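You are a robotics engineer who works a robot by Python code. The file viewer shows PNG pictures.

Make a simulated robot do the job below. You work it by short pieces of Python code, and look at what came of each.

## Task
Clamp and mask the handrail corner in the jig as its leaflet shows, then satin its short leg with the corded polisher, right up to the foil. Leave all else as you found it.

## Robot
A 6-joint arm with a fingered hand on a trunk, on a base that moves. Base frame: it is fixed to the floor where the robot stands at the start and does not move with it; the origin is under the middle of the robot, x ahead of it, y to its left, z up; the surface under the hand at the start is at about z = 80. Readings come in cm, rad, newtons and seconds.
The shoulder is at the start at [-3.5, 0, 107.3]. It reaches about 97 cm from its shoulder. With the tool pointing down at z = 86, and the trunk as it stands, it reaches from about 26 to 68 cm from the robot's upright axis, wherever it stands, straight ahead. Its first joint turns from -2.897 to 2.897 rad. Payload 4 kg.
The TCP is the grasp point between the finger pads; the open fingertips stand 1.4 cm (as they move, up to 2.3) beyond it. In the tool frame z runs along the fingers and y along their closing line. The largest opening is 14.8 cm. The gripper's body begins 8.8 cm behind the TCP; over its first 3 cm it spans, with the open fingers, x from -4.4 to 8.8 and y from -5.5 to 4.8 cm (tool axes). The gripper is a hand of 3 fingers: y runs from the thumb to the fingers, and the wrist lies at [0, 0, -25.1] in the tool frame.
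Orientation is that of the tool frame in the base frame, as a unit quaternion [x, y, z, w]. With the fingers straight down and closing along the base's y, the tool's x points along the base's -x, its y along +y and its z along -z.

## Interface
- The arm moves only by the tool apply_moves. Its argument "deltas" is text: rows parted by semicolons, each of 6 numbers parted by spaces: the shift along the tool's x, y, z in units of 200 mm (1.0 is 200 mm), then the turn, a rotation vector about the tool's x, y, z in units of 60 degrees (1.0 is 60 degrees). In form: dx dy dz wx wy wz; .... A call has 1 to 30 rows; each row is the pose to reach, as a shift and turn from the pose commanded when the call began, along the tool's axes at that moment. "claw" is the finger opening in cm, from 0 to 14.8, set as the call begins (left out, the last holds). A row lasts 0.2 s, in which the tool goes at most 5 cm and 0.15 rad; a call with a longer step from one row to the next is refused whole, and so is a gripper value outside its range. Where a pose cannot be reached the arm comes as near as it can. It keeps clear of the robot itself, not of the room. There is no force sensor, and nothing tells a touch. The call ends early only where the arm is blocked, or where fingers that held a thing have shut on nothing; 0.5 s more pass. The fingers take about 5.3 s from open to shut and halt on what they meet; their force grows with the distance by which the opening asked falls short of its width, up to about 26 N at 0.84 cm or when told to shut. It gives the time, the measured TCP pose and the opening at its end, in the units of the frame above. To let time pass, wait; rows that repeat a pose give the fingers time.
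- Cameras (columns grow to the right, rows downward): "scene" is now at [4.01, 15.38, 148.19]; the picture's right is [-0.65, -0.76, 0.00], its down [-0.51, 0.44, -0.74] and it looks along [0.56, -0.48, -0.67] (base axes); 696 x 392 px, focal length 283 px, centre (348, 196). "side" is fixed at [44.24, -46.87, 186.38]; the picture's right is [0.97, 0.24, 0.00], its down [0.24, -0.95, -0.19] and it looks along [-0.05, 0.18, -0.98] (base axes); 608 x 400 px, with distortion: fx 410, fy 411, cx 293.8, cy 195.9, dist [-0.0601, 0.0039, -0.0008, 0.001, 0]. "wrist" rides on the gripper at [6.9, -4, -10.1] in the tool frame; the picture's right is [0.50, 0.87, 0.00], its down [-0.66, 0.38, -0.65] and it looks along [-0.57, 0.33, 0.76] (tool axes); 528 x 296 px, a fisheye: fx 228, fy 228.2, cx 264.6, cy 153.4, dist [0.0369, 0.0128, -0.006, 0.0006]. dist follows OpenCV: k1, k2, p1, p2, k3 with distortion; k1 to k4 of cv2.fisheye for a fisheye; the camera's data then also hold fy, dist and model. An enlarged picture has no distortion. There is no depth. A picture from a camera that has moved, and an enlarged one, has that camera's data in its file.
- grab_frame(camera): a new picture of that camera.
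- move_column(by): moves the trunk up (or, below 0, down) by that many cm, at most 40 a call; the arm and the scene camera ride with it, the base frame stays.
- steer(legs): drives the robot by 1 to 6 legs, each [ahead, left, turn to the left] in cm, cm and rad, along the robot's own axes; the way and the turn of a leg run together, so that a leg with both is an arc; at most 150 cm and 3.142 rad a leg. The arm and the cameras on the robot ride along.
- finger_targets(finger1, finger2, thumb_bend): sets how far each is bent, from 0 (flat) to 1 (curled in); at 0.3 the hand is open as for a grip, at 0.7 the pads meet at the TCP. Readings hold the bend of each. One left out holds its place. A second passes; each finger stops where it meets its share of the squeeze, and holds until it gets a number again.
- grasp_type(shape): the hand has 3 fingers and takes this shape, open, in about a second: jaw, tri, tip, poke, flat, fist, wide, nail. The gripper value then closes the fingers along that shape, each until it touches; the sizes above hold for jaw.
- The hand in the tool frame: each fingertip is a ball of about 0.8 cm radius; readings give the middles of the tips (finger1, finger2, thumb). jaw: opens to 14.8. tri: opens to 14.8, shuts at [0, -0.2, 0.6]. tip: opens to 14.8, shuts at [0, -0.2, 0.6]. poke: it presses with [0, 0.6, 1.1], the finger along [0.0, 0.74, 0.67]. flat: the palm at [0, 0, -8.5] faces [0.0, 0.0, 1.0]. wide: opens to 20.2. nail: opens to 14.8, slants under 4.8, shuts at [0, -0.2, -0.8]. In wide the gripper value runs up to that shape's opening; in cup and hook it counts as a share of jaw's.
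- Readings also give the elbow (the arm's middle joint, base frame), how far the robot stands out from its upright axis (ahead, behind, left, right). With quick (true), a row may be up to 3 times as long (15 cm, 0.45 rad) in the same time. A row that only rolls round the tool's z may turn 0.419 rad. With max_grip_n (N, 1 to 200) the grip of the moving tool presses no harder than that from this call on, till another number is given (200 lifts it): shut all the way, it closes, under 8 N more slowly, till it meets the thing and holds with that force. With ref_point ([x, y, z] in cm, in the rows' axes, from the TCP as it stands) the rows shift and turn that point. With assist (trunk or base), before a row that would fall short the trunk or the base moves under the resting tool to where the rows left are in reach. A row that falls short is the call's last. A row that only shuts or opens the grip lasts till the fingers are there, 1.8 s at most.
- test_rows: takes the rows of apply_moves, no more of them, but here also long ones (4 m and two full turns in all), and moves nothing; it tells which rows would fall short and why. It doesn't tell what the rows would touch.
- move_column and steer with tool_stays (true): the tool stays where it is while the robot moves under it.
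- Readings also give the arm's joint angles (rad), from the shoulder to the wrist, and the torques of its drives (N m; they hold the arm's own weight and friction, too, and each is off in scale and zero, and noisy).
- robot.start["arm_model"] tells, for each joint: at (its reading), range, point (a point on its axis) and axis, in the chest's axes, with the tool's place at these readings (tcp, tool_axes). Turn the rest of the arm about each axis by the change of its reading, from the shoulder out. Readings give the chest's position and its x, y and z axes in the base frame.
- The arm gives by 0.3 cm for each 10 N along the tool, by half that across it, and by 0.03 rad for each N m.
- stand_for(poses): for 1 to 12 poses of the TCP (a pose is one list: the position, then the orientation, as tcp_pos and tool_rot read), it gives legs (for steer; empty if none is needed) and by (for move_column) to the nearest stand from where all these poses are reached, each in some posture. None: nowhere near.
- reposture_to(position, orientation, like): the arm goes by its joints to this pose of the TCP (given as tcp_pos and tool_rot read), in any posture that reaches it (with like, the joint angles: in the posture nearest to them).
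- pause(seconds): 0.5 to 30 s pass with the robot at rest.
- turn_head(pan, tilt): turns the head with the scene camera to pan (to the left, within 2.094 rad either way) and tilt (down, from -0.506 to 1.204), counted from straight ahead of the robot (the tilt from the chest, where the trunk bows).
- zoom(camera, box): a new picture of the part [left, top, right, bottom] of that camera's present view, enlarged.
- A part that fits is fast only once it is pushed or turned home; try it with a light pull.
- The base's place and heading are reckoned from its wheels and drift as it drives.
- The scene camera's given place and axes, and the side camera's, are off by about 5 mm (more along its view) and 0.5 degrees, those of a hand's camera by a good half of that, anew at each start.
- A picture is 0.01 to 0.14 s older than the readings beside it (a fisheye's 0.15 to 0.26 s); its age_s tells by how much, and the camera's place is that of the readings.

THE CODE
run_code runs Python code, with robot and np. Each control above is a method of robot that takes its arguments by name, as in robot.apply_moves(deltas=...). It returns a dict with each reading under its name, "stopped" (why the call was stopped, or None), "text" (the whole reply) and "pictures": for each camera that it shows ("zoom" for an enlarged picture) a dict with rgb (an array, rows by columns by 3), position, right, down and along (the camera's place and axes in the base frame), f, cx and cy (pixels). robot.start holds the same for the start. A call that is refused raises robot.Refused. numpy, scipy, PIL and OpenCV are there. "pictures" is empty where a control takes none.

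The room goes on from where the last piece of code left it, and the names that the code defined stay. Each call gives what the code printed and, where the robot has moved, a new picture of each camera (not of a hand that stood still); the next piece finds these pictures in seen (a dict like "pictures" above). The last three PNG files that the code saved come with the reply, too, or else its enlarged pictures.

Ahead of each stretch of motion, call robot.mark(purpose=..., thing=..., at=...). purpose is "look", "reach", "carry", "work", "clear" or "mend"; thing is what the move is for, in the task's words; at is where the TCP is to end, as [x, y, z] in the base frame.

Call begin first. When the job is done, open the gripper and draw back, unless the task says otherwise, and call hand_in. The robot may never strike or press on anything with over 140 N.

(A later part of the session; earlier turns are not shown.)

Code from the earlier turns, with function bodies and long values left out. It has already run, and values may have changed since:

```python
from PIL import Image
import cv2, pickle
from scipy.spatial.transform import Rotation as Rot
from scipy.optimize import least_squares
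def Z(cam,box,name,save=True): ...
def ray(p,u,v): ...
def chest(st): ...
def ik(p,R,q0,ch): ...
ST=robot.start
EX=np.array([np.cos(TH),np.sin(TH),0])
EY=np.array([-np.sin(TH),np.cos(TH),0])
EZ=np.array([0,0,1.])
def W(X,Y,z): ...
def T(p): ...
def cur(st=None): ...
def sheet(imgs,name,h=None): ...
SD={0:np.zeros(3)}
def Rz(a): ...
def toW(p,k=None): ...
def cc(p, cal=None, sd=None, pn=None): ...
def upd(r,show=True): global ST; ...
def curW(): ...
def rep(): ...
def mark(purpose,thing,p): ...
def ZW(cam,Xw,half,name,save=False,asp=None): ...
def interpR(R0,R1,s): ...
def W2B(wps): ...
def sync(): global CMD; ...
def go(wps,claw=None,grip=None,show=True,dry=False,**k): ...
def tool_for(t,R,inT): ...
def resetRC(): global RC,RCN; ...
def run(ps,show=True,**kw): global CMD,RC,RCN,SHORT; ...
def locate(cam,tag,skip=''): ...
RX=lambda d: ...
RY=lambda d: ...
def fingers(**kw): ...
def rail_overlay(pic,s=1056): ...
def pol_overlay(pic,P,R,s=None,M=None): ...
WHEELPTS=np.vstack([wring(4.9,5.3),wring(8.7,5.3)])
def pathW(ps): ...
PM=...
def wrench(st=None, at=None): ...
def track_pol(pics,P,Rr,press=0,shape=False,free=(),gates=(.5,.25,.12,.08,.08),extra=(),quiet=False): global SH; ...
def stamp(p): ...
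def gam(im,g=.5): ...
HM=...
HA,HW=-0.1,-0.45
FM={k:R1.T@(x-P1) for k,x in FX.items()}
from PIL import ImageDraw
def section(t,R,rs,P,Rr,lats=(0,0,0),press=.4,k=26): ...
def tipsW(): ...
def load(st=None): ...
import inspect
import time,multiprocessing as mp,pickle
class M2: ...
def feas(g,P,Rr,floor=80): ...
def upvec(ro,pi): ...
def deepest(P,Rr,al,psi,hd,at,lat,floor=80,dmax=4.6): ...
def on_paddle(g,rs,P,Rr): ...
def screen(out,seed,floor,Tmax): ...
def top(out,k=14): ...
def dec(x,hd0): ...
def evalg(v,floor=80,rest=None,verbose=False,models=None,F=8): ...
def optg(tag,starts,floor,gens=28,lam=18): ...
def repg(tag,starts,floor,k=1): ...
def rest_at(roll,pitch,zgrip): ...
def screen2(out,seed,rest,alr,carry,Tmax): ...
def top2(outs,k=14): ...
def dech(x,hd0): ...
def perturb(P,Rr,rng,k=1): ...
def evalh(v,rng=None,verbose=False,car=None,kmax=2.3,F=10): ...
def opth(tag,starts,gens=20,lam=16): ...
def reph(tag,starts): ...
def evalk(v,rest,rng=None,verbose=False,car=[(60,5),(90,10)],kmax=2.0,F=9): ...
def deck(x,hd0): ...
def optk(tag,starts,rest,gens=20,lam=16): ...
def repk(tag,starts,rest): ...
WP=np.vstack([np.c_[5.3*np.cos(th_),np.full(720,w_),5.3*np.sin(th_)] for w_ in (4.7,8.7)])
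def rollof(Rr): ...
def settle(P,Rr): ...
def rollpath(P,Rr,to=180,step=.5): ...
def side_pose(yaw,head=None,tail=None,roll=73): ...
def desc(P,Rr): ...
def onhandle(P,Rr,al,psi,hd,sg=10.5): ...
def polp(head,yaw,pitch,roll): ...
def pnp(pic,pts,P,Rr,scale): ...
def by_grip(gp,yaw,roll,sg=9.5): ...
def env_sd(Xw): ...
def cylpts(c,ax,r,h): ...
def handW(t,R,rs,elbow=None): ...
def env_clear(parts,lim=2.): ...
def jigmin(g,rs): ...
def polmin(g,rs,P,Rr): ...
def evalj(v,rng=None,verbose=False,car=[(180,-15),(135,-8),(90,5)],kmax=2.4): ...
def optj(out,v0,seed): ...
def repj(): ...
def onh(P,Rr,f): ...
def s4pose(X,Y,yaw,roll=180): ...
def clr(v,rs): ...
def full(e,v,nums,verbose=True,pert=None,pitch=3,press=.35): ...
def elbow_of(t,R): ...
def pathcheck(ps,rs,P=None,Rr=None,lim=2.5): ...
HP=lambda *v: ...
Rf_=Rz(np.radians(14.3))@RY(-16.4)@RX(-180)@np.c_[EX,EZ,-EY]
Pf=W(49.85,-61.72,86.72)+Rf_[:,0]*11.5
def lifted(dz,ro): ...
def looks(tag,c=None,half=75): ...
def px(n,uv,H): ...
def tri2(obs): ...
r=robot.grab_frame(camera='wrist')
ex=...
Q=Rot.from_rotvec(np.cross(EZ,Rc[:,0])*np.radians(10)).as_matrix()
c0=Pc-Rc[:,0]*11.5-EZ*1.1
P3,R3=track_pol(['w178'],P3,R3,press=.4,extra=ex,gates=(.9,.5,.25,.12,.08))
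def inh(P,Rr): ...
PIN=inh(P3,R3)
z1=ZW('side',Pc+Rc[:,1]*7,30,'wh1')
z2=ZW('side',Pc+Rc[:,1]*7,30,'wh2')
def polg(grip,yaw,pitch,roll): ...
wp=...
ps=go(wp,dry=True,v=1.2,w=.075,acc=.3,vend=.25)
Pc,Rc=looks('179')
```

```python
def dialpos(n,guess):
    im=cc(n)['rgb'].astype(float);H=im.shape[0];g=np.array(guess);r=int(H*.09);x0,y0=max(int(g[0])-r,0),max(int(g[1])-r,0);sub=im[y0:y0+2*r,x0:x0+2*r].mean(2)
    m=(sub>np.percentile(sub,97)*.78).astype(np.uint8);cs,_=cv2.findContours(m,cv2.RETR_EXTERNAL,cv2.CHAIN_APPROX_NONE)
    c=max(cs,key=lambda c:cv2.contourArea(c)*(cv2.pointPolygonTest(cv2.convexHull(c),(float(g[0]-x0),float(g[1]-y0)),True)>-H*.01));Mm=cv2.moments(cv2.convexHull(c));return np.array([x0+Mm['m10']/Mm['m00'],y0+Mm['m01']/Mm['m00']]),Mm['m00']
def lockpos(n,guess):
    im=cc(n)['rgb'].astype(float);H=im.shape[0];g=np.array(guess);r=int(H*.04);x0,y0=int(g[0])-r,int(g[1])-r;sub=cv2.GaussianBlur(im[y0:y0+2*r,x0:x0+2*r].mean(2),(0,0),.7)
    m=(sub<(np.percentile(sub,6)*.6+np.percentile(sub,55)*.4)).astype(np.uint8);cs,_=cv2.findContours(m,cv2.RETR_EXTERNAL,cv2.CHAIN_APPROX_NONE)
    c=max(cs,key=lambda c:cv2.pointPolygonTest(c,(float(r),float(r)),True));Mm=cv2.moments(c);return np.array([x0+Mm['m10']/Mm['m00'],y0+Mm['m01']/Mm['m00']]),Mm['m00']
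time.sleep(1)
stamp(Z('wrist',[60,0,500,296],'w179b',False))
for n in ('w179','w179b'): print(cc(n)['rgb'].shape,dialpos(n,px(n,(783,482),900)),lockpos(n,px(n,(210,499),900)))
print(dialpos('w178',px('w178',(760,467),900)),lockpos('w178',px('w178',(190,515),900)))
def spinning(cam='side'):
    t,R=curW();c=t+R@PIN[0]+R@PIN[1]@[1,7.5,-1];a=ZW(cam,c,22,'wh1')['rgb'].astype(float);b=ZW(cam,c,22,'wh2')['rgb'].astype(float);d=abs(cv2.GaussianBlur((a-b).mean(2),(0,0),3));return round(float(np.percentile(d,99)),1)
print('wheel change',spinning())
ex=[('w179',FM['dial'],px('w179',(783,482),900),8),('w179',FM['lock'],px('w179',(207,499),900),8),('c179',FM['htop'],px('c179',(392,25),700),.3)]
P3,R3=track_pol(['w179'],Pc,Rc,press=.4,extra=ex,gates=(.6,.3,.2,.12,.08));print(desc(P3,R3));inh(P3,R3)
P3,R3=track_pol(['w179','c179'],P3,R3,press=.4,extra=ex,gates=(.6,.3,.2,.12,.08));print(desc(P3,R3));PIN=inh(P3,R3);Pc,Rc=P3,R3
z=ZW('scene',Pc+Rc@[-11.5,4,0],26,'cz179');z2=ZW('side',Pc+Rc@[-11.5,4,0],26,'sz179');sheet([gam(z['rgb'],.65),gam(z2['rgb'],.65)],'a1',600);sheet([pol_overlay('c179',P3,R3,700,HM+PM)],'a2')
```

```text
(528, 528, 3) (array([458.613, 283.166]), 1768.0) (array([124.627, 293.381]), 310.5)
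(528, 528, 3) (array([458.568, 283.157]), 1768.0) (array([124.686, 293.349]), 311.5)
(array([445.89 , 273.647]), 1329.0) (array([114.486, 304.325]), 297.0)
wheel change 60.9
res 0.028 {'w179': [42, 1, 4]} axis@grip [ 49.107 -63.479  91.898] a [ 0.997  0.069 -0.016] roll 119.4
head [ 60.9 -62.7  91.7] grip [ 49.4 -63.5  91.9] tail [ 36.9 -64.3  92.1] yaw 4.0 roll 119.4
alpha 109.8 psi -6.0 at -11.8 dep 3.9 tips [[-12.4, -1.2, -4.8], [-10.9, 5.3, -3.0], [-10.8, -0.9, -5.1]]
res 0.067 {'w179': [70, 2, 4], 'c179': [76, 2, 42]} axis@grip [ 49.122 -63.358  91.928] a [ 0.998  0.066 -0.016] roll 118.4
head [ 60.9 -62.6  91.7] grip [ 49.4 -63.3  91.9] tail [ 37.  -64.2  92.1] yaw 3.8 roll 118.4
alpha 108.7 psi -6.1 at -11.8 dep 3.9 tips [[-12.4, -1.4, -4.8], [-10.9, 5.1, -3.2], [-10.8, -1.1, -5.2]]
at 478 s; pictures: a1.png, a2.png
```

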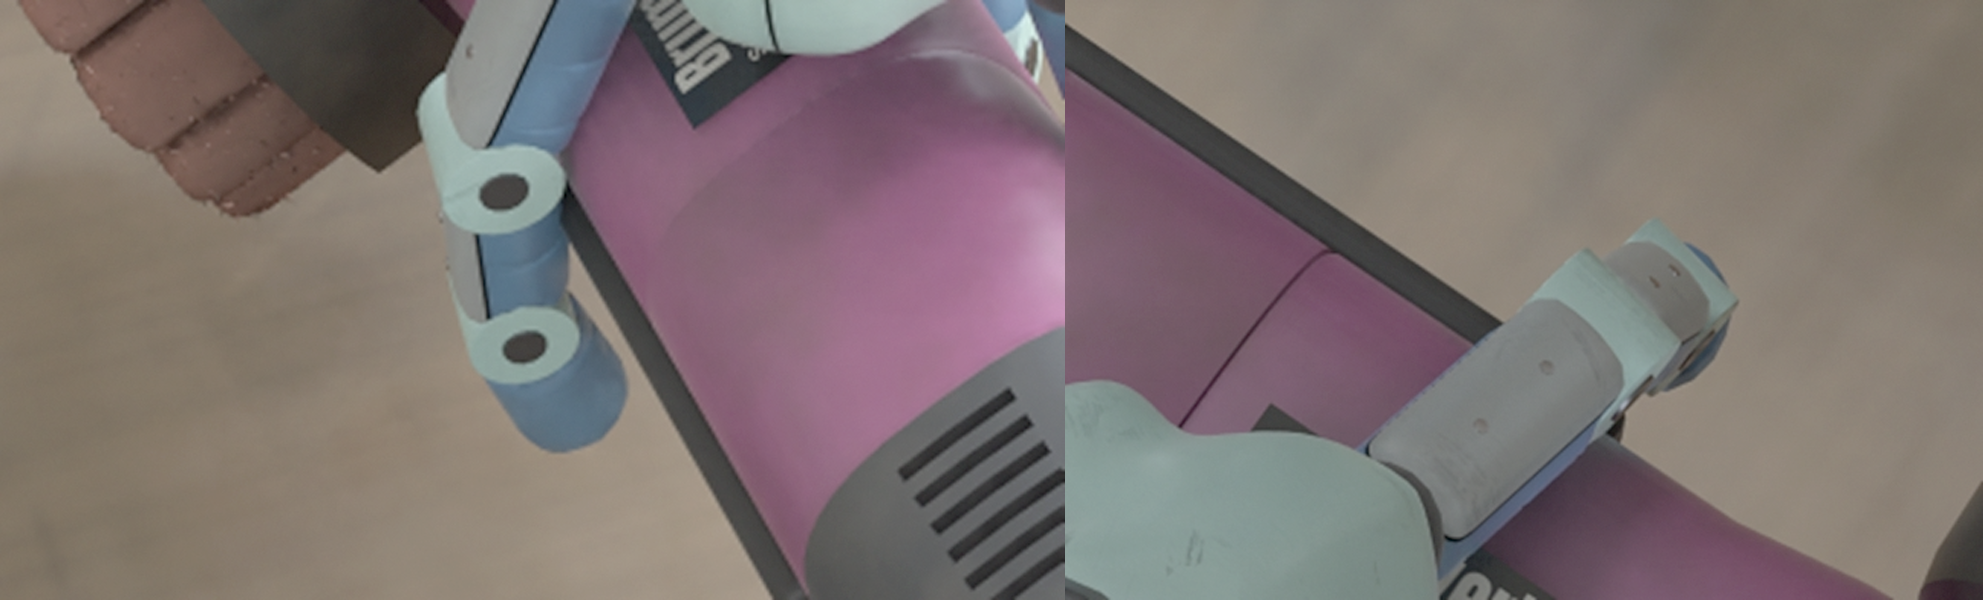

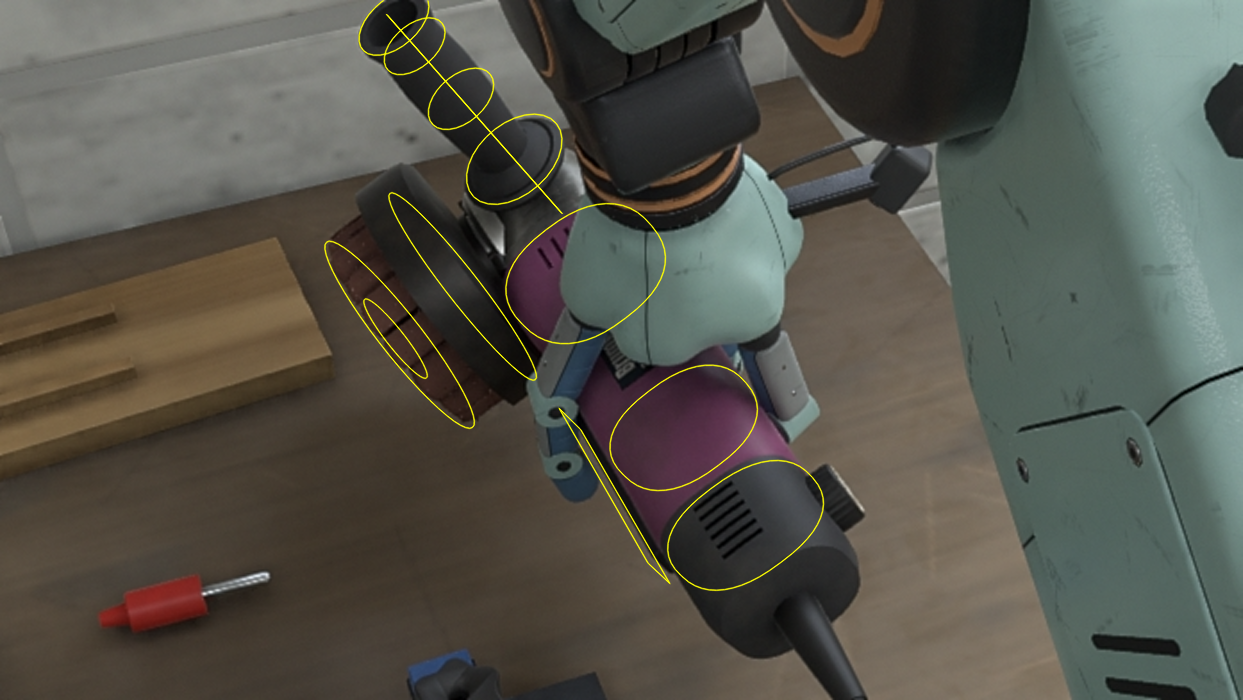

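```python
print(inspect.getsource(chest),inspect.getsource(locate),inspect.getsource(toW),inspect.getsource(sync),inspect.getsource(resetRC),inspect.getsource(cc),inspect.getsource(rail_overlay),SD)
mark('look','floor behind the robot',curW()[0])
r=robot.turn_head(pan=2.09,tilt=1.05);upd(r,False)
a=robot.grab_frame(camera='scene')['pictures']['scene'];im=Image.fromarray(a['rgb']).resize((1392,784));d=ImageDraw.Draw(im)
for dx,col in [(0,'yellow'),(-15,'red')]:
    for th in np.linspace(0,2*np.pi,60):
        X=np.array([-26.49+dx+33*np.cos(th),-54.89+36*np.sin(th),0])-a['position'];z_=X@a['along']
        if z_>1: u,v=2*(a['cx']+a['f']*X@a['right']/z_),2*(a['cy']+a['f']*X@a['down']/z_);d.ellipse([u-3,v-3,u+3,v+3],fill=col)
im.save('a1.png')
```

```text
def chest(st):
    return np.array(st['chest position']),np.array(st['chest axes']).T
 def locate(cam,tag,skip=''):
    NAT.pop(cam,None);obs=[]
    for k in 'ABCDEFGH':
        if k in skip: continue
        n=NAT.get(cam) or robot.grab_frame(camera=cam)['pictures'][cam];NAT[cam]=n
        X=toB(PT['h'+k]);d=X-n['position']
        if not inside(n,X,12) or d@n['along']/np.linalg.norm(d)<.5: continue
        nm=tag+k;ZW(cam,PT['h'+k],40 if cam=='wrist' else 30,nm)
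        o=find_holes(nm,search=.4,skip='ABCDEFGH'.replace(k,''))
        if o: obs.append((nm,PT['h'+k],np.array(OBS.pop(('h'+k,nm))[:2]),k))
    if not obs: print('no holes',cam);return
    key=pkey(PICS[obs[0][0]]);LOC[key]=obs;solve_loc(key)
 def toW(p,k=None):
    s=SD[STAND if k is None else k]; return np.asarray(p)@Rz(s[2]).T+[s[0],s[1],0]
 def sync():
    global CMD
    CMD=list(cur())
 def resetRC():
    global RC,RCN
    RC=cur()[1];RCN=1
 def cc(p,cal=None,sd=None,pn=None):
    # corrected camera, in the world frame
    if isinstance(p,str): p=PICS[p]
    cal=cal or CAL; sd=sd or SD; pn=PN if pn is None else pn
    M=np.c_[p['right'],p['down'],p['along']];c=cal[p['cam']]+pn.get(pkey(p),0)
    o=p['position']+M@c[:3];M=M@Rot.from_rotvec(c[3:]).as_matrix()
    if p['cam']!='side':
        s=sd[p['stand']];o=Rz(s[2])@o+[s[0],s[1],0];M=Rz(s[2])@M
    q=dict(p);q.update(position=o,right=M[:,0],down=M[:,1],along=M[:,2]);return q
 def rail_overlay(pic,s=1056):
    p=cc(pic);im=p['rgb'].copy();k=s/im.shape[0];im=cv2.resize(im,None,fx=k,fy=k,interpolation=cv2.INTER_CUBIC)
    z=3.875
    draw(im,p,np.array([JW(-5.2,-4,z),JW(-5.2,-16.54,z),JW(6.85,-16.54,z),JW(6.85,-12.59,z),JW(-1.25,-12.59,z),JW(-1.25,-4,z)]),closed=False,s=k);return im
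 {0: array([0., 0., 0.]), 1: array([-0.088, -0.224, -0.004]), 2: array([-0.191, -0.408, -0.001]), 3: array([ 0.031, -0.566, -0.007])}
at 482 s; pictures: scene, wrist, side, a1.png
```

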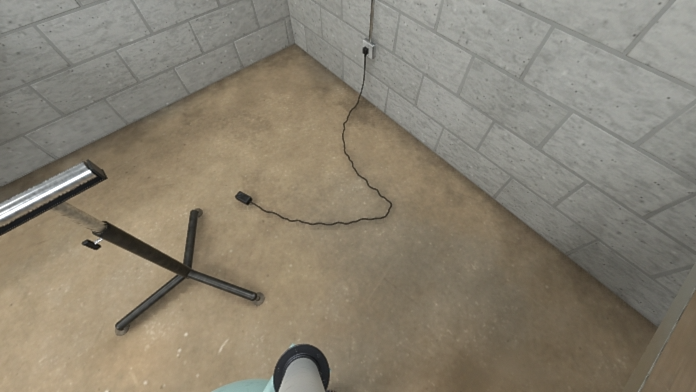

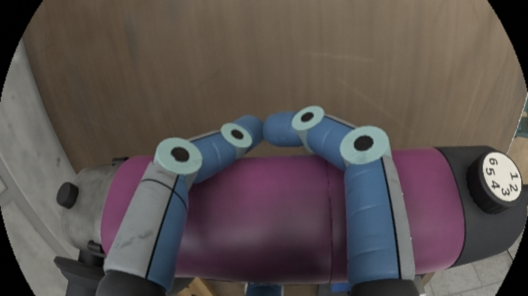

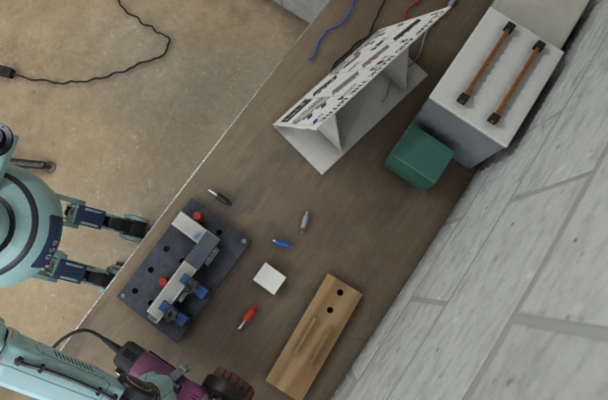

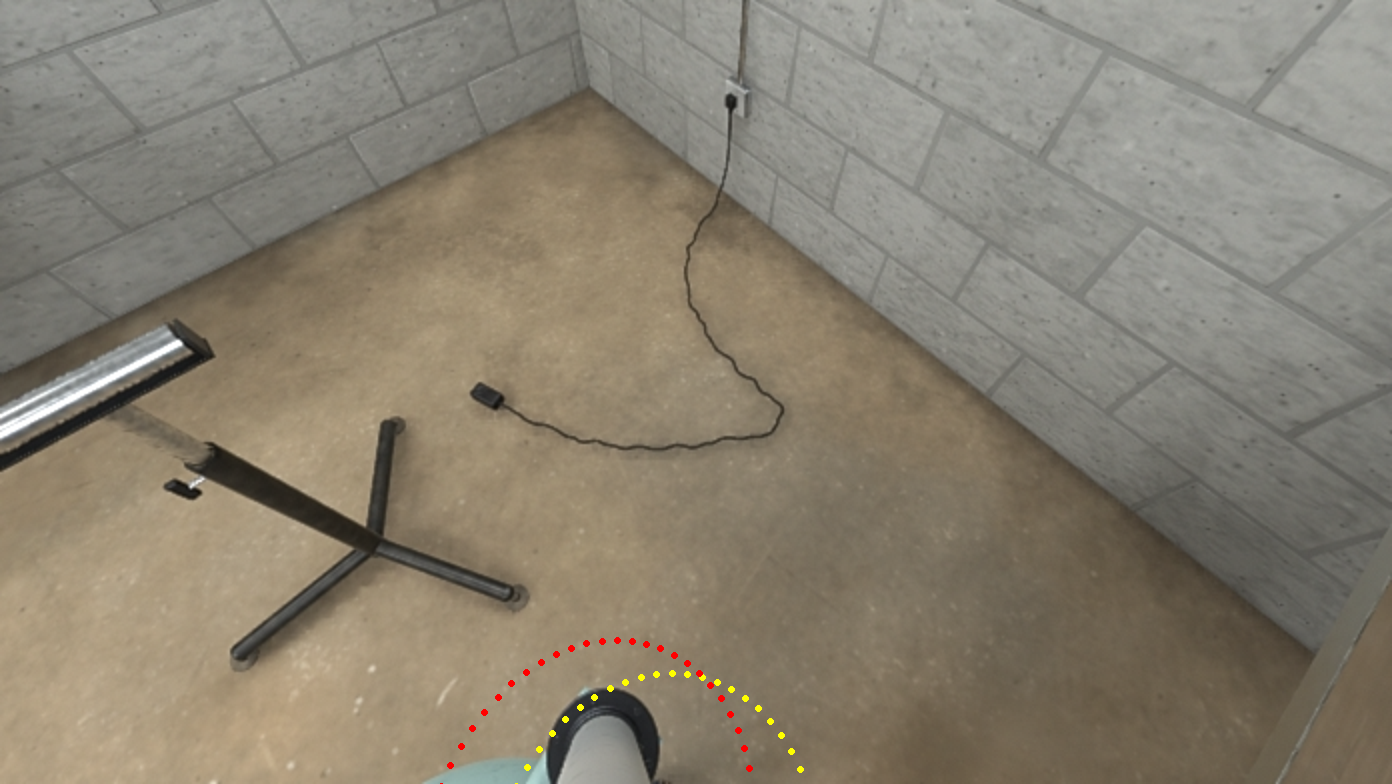

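```python
def floorpt(u,v,z=0):
    d=a['along']+a['right']*(u/2-a['cx'])/a['f']+a['down']*(v/2-a['cy'])/a['f'];return a['position']+d*(z-a['position'][2])/d[2]
for nm,uv,z_ in [('foot1',(515,598),2),('foot2',(242,658),2),('post',(376,545),10)]: print(nm,(floorpt(*uv,z_)-[-26.49,-54.89,0]).round(0))
for z_ in (70,80,90): print('roller end',(floorpt(190,335,z_)-[-26.49,-54.89,0]).round(0),(floorpt(0,425,z_)-[-26.49,-54.89,0]).round(0))
def ikshift(wps,leg):
    q=np.array(ST['joint angles']);c,Rch=chest(ST);x,y,h=ST['robot x, y, heading'];b=np.array([x,y,0]);Q=Rz(leg[2]);ch=(b+Rz(h)@[leg[0],leg[1],0]+Q@(c-b),Q@Rch);out=[]
    p0,R0=cur()
    for p,R in W2B(wps):
        for f in np.linspace(.1,1,10): q,e=ik(p0*(1-f)+p*f,interpR(R0,R,f),q,ch)
        p0,R0=p,R;out.append((round(e,2),q.round(2).tolist()))
    return T(toW(ch[0]+ch[1][:,0]*3)).round(0),out
wk=[tool_for(*polp((X_,-40.3,90.6),0,4,90),PIN) for X_ in (34.3,25.7)]
for leg in [(-13,0,0),(-14,4,0),(-16,-3,0)]: print(leg,ikshift(wk,leg))
print([T(t-R[:,2]*25.1) for t,R in wk])
```

```text
foot1 [-56.  29.   2.]
foot2 [-103.  -12.    2.]
post [-90.  22.  10.]
roller end [-104.   36.   70.] [-115.   11.   70.]
roller end [-91.  35.  80.] [-101.   13.   80.]
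roller end [-78.  33.  90.] [-86.  15.  90.]
(-13, 0, 0) (array([-20., -67., 107.]), [(np.float64(0.0), [-0.06, 0.38, 0.0, 1.99, 0.59, 0.51, -2.52]), (np.float64(0.0), [-0.15, 0.25, 0.0, 2.25, 0.73, 0.37, -2.6])])
(-14, 4, 0) (array([-23., -63., 107.]), [(np.float64(0.0), [0.03, 0.4, 0.0, 1.95, 0.59, 0.56, -2.6]), (np.float64(0.0), [-0.04, 0.26, 0.0, 2.23, 0.74, 0.42, -2.71])])
(-16, -3, 0) (array([-22., -71., 107.]), [(np.float64(0.0), [-0.11, 0.44, 0.0, 1.87, 0.51, 0.54, -2.39]), (np.float64(0.0), [-0.21, 0.31, 0.0, 2.14, 0.62, 0.39, -2.43])])
[array([ 21.626, -49.187, 110.773]), array([ 13.026, -49.187, 110.773])]
at 482 s; pictures: none, as the robot has not moved
```

```python
upd(robot.turn_head(pan=-.3,tilt=.85),False)
mark('carry','corded polisher',wk[1][0])
wp=[tool_for(*polg((49,-62.5,94),2,2,105),PIN),tool_for(*polg((48,-61.5,95.5),0,3,90),PIN)]
go(wp,v=1.2,w=.075,acc=.3,vend=.25);print(wrench())
def quickin(tag):
    global DP,LP
    n='w'+tag;stamp(Z('wrist',[60,0,500,296],n,False));d_,A=dialpos(n,DP);l_,_=lockpos(n,LP);mv=(d_-DP).round(1),(l_-LP).round(1);print('dial',d_.round(1),A,'lock',l_.round(1),'moved',*mv);DP,LP=d_,l_;return max(np.linalg.norm(mv[0]),np.linalg.norm(mv[1]))
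DP,LP=np.array([458.6,283.2]),np.array([124.6,293.4])
if quickin('180')<9:
    r=robot.steer(legs=[[-14,0,0]]);SD[4]=SD[3].copy();STAND=4;upd(r,False);sync();resetRC();rep();print(r['stopped'],[l for l in r['text'].split('\n') if l.split(':')[0] not in robot.start]);print(wrench());quickin('181')
Pc,Rc=looks('181');load()
```

```text
rows 13 max err 0.00 qmin [ 0.351  0.52   0.     1.582 -0.135  0.729 -2.898] qmax [ 0.504  0.533  0.     1.612  0.52   0.936 -2.432] qend [ 0.504  0.523  0.     1.595  0.52   0.936 -2.898]
t 490.1 stopped None | TCP(table) [ 48.04  -62.465  91.02 ] head 139.8 z-axis [ 0.05   0.32  -0.946] meas-cmd [ 0.168 -0.075 -0.078] rot err [-0.006  0.003  0.002] w 0.2
  tips [[1.14, 0.4, 0.12], [-5.14, 3.51, 0.98], [-0.08, -0.64, 0.78]] bend [0.7, 0.4, 0.7]
  q [0.508, 0.534, 0.0, 1.58, 0.52, 0.949, -2.897] tq [3.35, -33.93, -1.47, -12.93, 2.7, 0.5, 0.09] chest [-32.91, -54.71, 107.74] base [-26.49, -54.89, -0.024]
(array([ -1.5,  -0.9, -23.8]), array([-64.,  38.,  20.]))
dial [462.5 288.8] 1912.5 lock [125.8 290.4] moved [3.9 5.6] [ 1.2 -3. ]
t 492.6 stopped None | TCP(table) [ 34.491 -67.095  91.09 ] head 139.4 z-axis [ 0.051  0.32  -0.946] meas-cmd [0. 0. 0.] rot err [0. 0. 0.] w 0.18
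  tips [[1.13, 0.5, 0.08], [-5.16, 3.46, 0.87], [-0.08, -0.64, 0.78]] bend [0.7, 0.4, 0.7]
  q [0.508, 0.531, 0.0, 1.585, 0.518, 0.946, -2.889] tq [4.1, -34.16, -1.43, -12.38, 2.5, 0.16, -0.27] chest [-47.26, -54.28, 107.78] base [-40.84, -54.42, -0.021]
None []
(array([  2.6,   0.2, -23.2]), array([-83., 179.,  28.]))
dial [461.  292.7] 1890.5 lock [125.2 288.4] moved [-1.5  3.9] [-0.6 -2. ]
head [ 46.1 -66.3  94.8] grip [ 34.7 -66.2  95.5] tail [ 22.2 -66.1  96.2] yaw -0.3 roll 89.9
vertical load -23.2 N at a -6.8 y 2.4 chi 4.4
at 497 s; pictures: scene, wrist, side, a1.png, a2.png, a3.png
```

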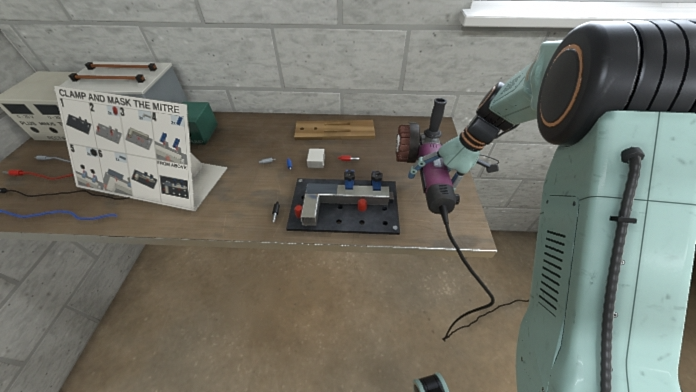

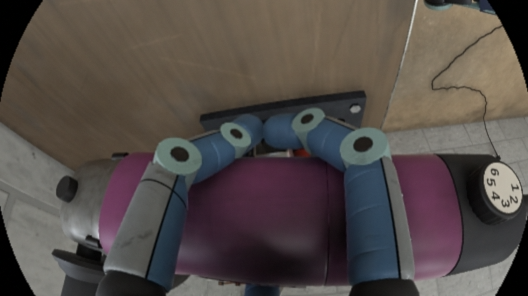

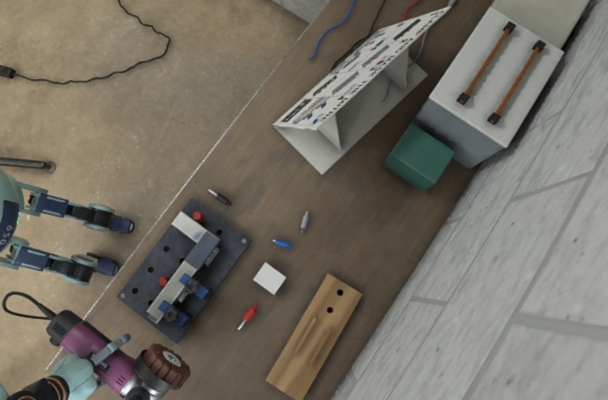

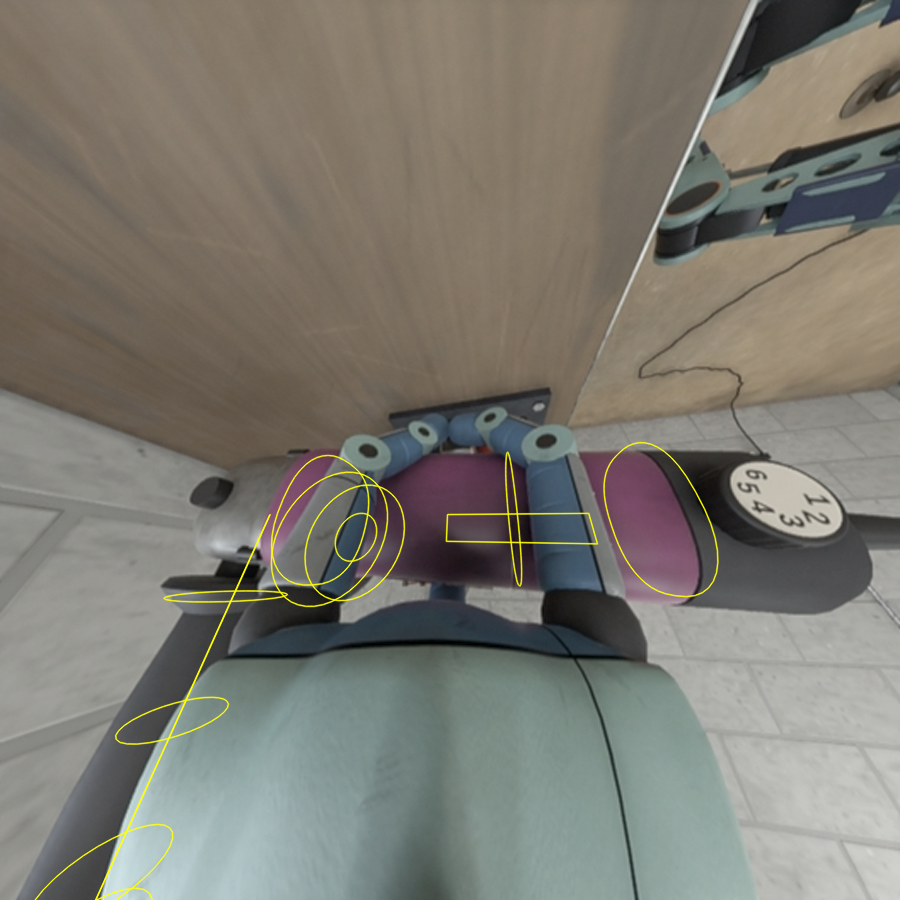

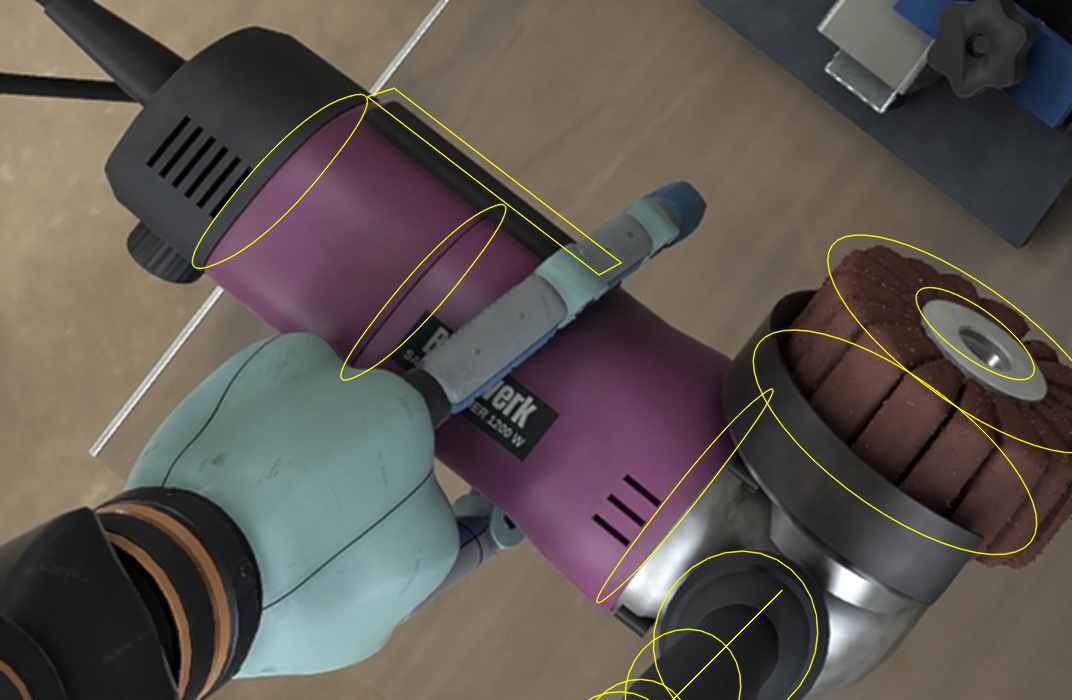

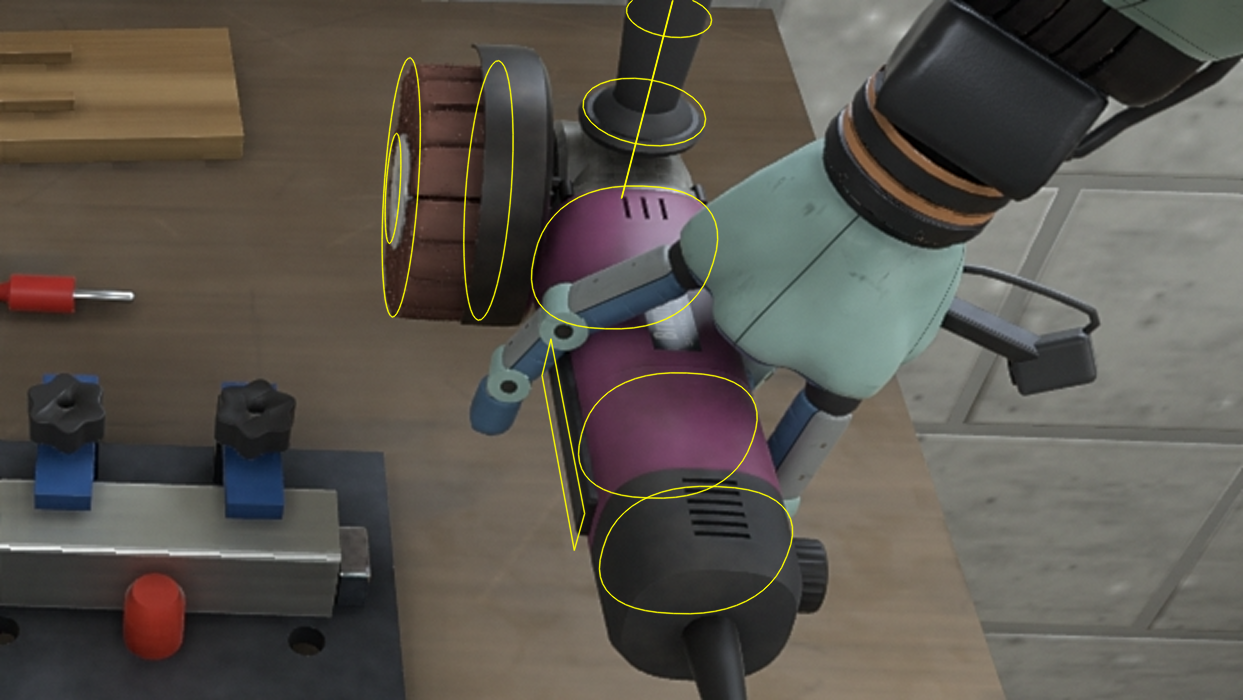

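```python
fingers(finger2=.95);print(wrench());quickin('182');print('wheel change',spinning())
Pc,Rc=looks('182')
```

```text
t 500.2 stopped None | TCP(table) [ 34.424 -67.228  91.22 ] head 139.4 z-axis [ 0.07   0.32  -0.945] meas-cmd [-0.066 -0.133  0.13 ] rot err [ 0.013 -0.013 -0.003] w 0.0
  tips [[0.5, 0.89, -0.03], [-5.66, 3.57, 0.62], [0.02, -0.23, 0.75]] bend [0.71, 0.38, 0.7]
  q [0.51, 0.518, 0.0, 1.604, 0.532, 0.923, -2.906] tq [3.34, -30.67, -1.58, -10.62, 1.77, 0.79, -0.12] chest [-47.29, -54.27, 107.78] base [-40.89, -54.42, -0.021]
(array([  1. ,  -0.3, -19.1]), array([-47.,  37.,  -3.]))
dial [463.9 287.8] 7443.0 lock [136.4 270.5] moved [ 2.9 -4.9] [ 11.2 -17.9]
wheel change 64.5
head [ 46.  -66.4  95.2] grip [ 34.5 -66.4  95.6] tail [ 22.  -66.2  96.1] yaw -0.5 roll 89.9
at 502 s; pictures: scene, wrist, side, a1.png, a2.png, a3.png
```

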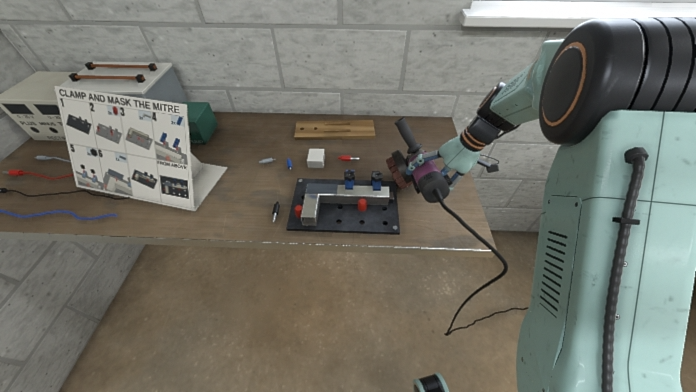

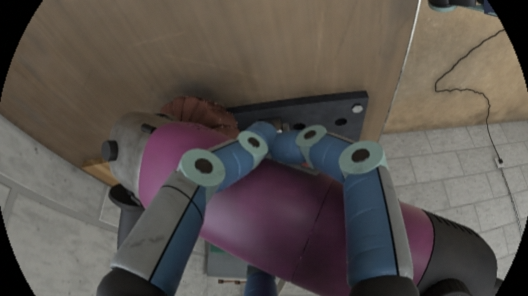

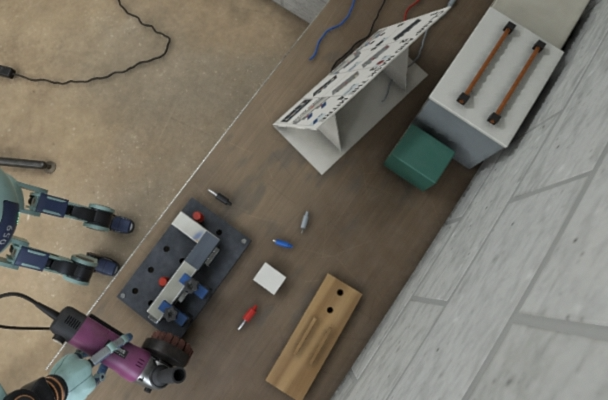

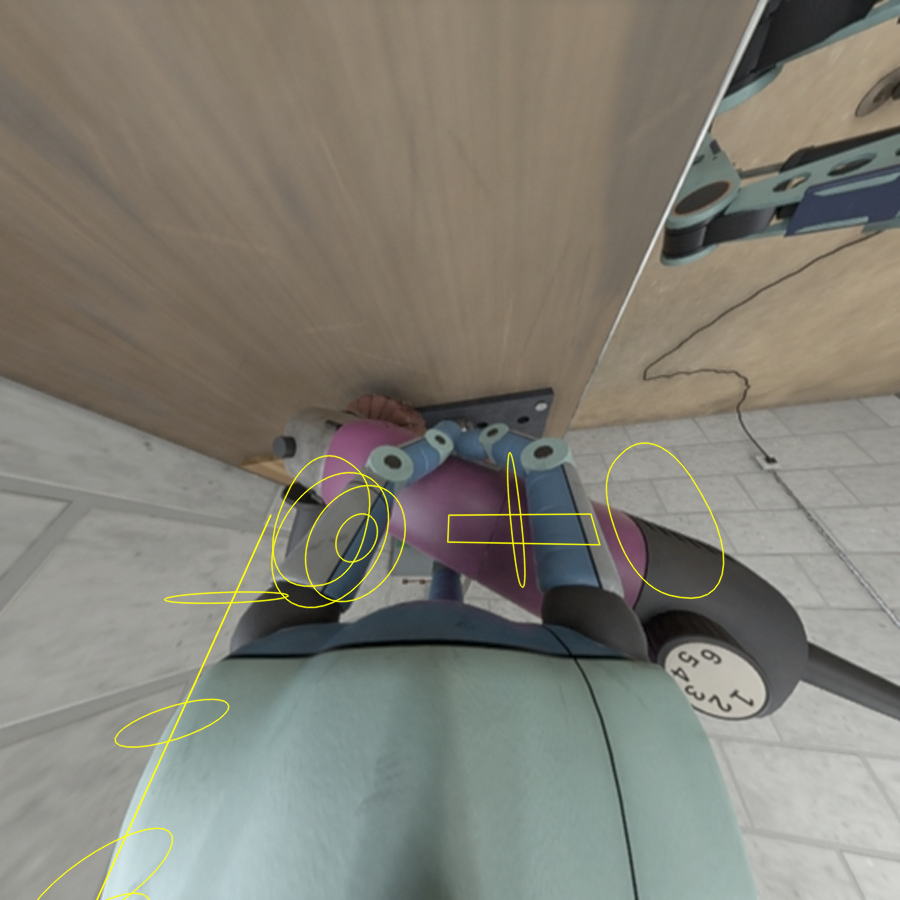

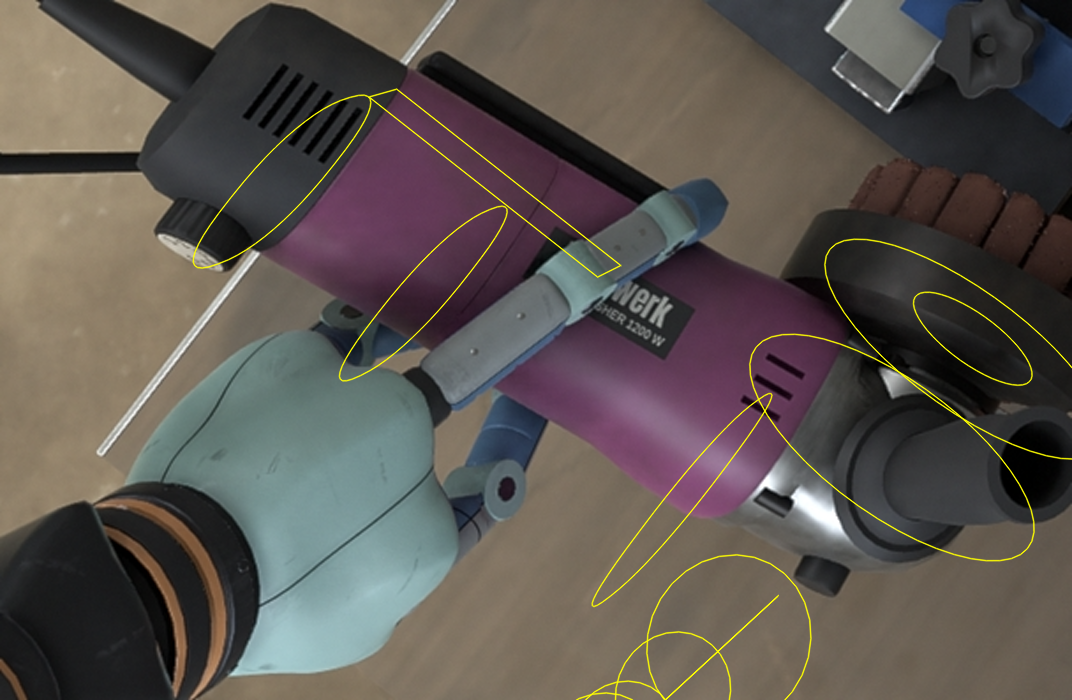

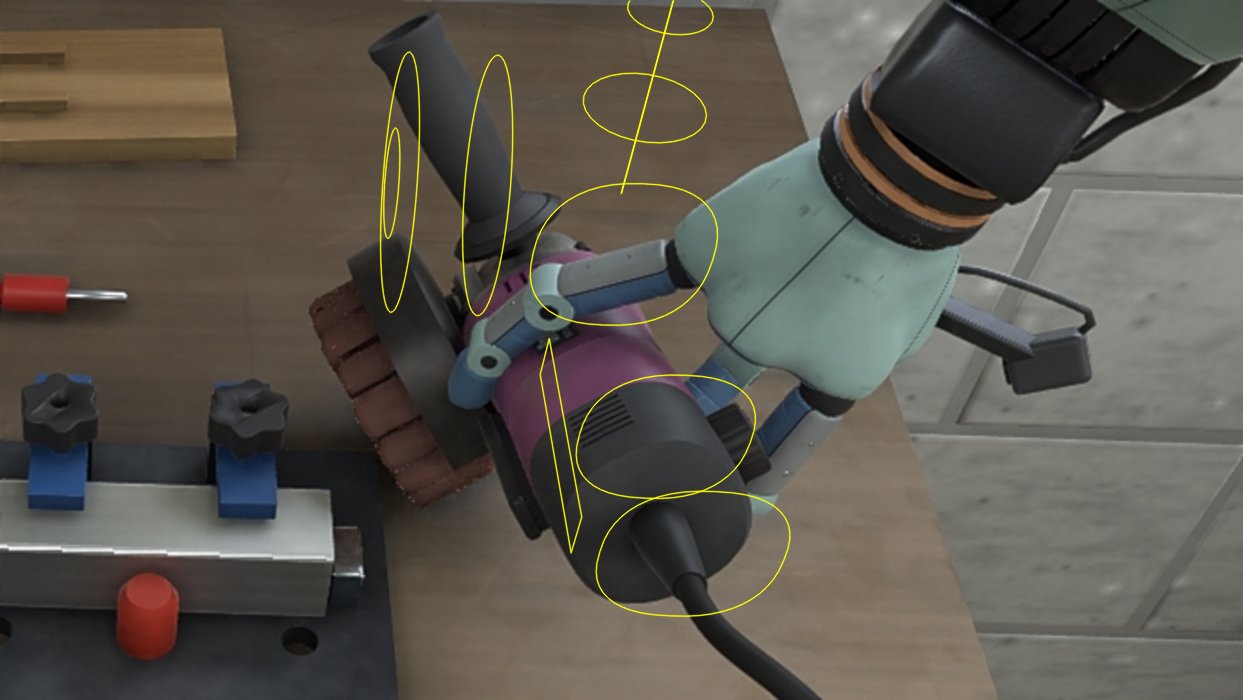

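```python
cw=W(44,-58,85);z1=ZW('scene',cw,34,'wh1');z2=ZW('scene',cw,34,'wh2');d=abs(cv2.GaussianBlur((z1['rgb'].astype(float)-z2['rgb']).mean(2),(0,0),3));print('change',np.percentile(d,99))
sheet([gam(z2['rgb'],.65)],'a1',800)
def pnpm(obs,P,Rr):
    def un(x): return P+x[:3],Rot.from_rotvec(x[3:]/10).as_matrix()@Rr
    RY_=[(ray(cc(n),*px(n,uv,H)),FM[k] if isinstance(k,str) else np.array(k),2 if n[0]=='w' else 1) for n,k,uv,H in obs]
    def f(x):
        Pp,Q=un(x);return np.r_[np.concatenate([np.cross(Pp+Q@X-o,d)*w_ for (o,d),X,w_ in RY_]),x*.003]
    r=least_squares(f,np.zeros(6));print('res',np.linalg.norm(r.fun[:-6].reshape(-1,3),axis=1).round(2));return un(r.x)
P3,R3=pnpm([('w182','dial',(714,678),900),('w182','lock',(279,447),900),('s182','dial',(188,252),700),('s182','lock',(815,588),700),('s182','htop',(1038,460),700),('c182','htop',(403,32),700),('s182','LfB',(695,313),700),('s182','LfS',(665,359),700)],Pc,Rc)
print(desc(P3,R3),T(R3[:,0]));Xw=P3+WP@R3.T;print('wheel low',T(Xw[Xw[:,2].argmin()]),{k:round(float(v.min()),2) for k,v in env_sd(Xw).items() if v.min()<3});PIN=inh(P3,R3);Pc,Rc=P3,R3;load()
z3=ZW('side',tipsW()[1],26,'sz182');z4=stamp(Z('wrist',[130,60,400,220],'wz182',False));sheet([gam(z3['rgb'],.6),gam(z4['rgb'],.7)],'a2',560)
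sheet([pol_overlay('c182',P3,R3,600,HM+PM),pol_overlay('s182',P3,R3,600,HM+PM)],'a3',600)
```

```text
change 0.32476844151763234
res [0.24 0.23 0.27 0.28 0.21 0.12 0.25 0.2 ]
head [ 45.2 -65.   89. ] grip [ 35.  -64.7  94.2] tail [ 23.8 -64.3  99.8] yaw -1.9 roll 124.5 [ 0.891 -0.029 -0.452]
wheel low [ 43.926 -60.338  79.995] {'knob2': 2.19, 'strap2': 2.94, 'long': 1.48, 'plate': 2.3, 'bench': -0.0}
alpha 146.1 psi -28.7 at -11.5 dep 1.9 tips [[-11.5, -0.1, -4.0], [-10.5, 3.8, 1.4], [-10.1, -0.1, -4.2]]
vertical load -18.9 N at a -9.7 y 0.2 chi 3.6
at 502 s; pictures: a1.png, a2.png, a3.png
```

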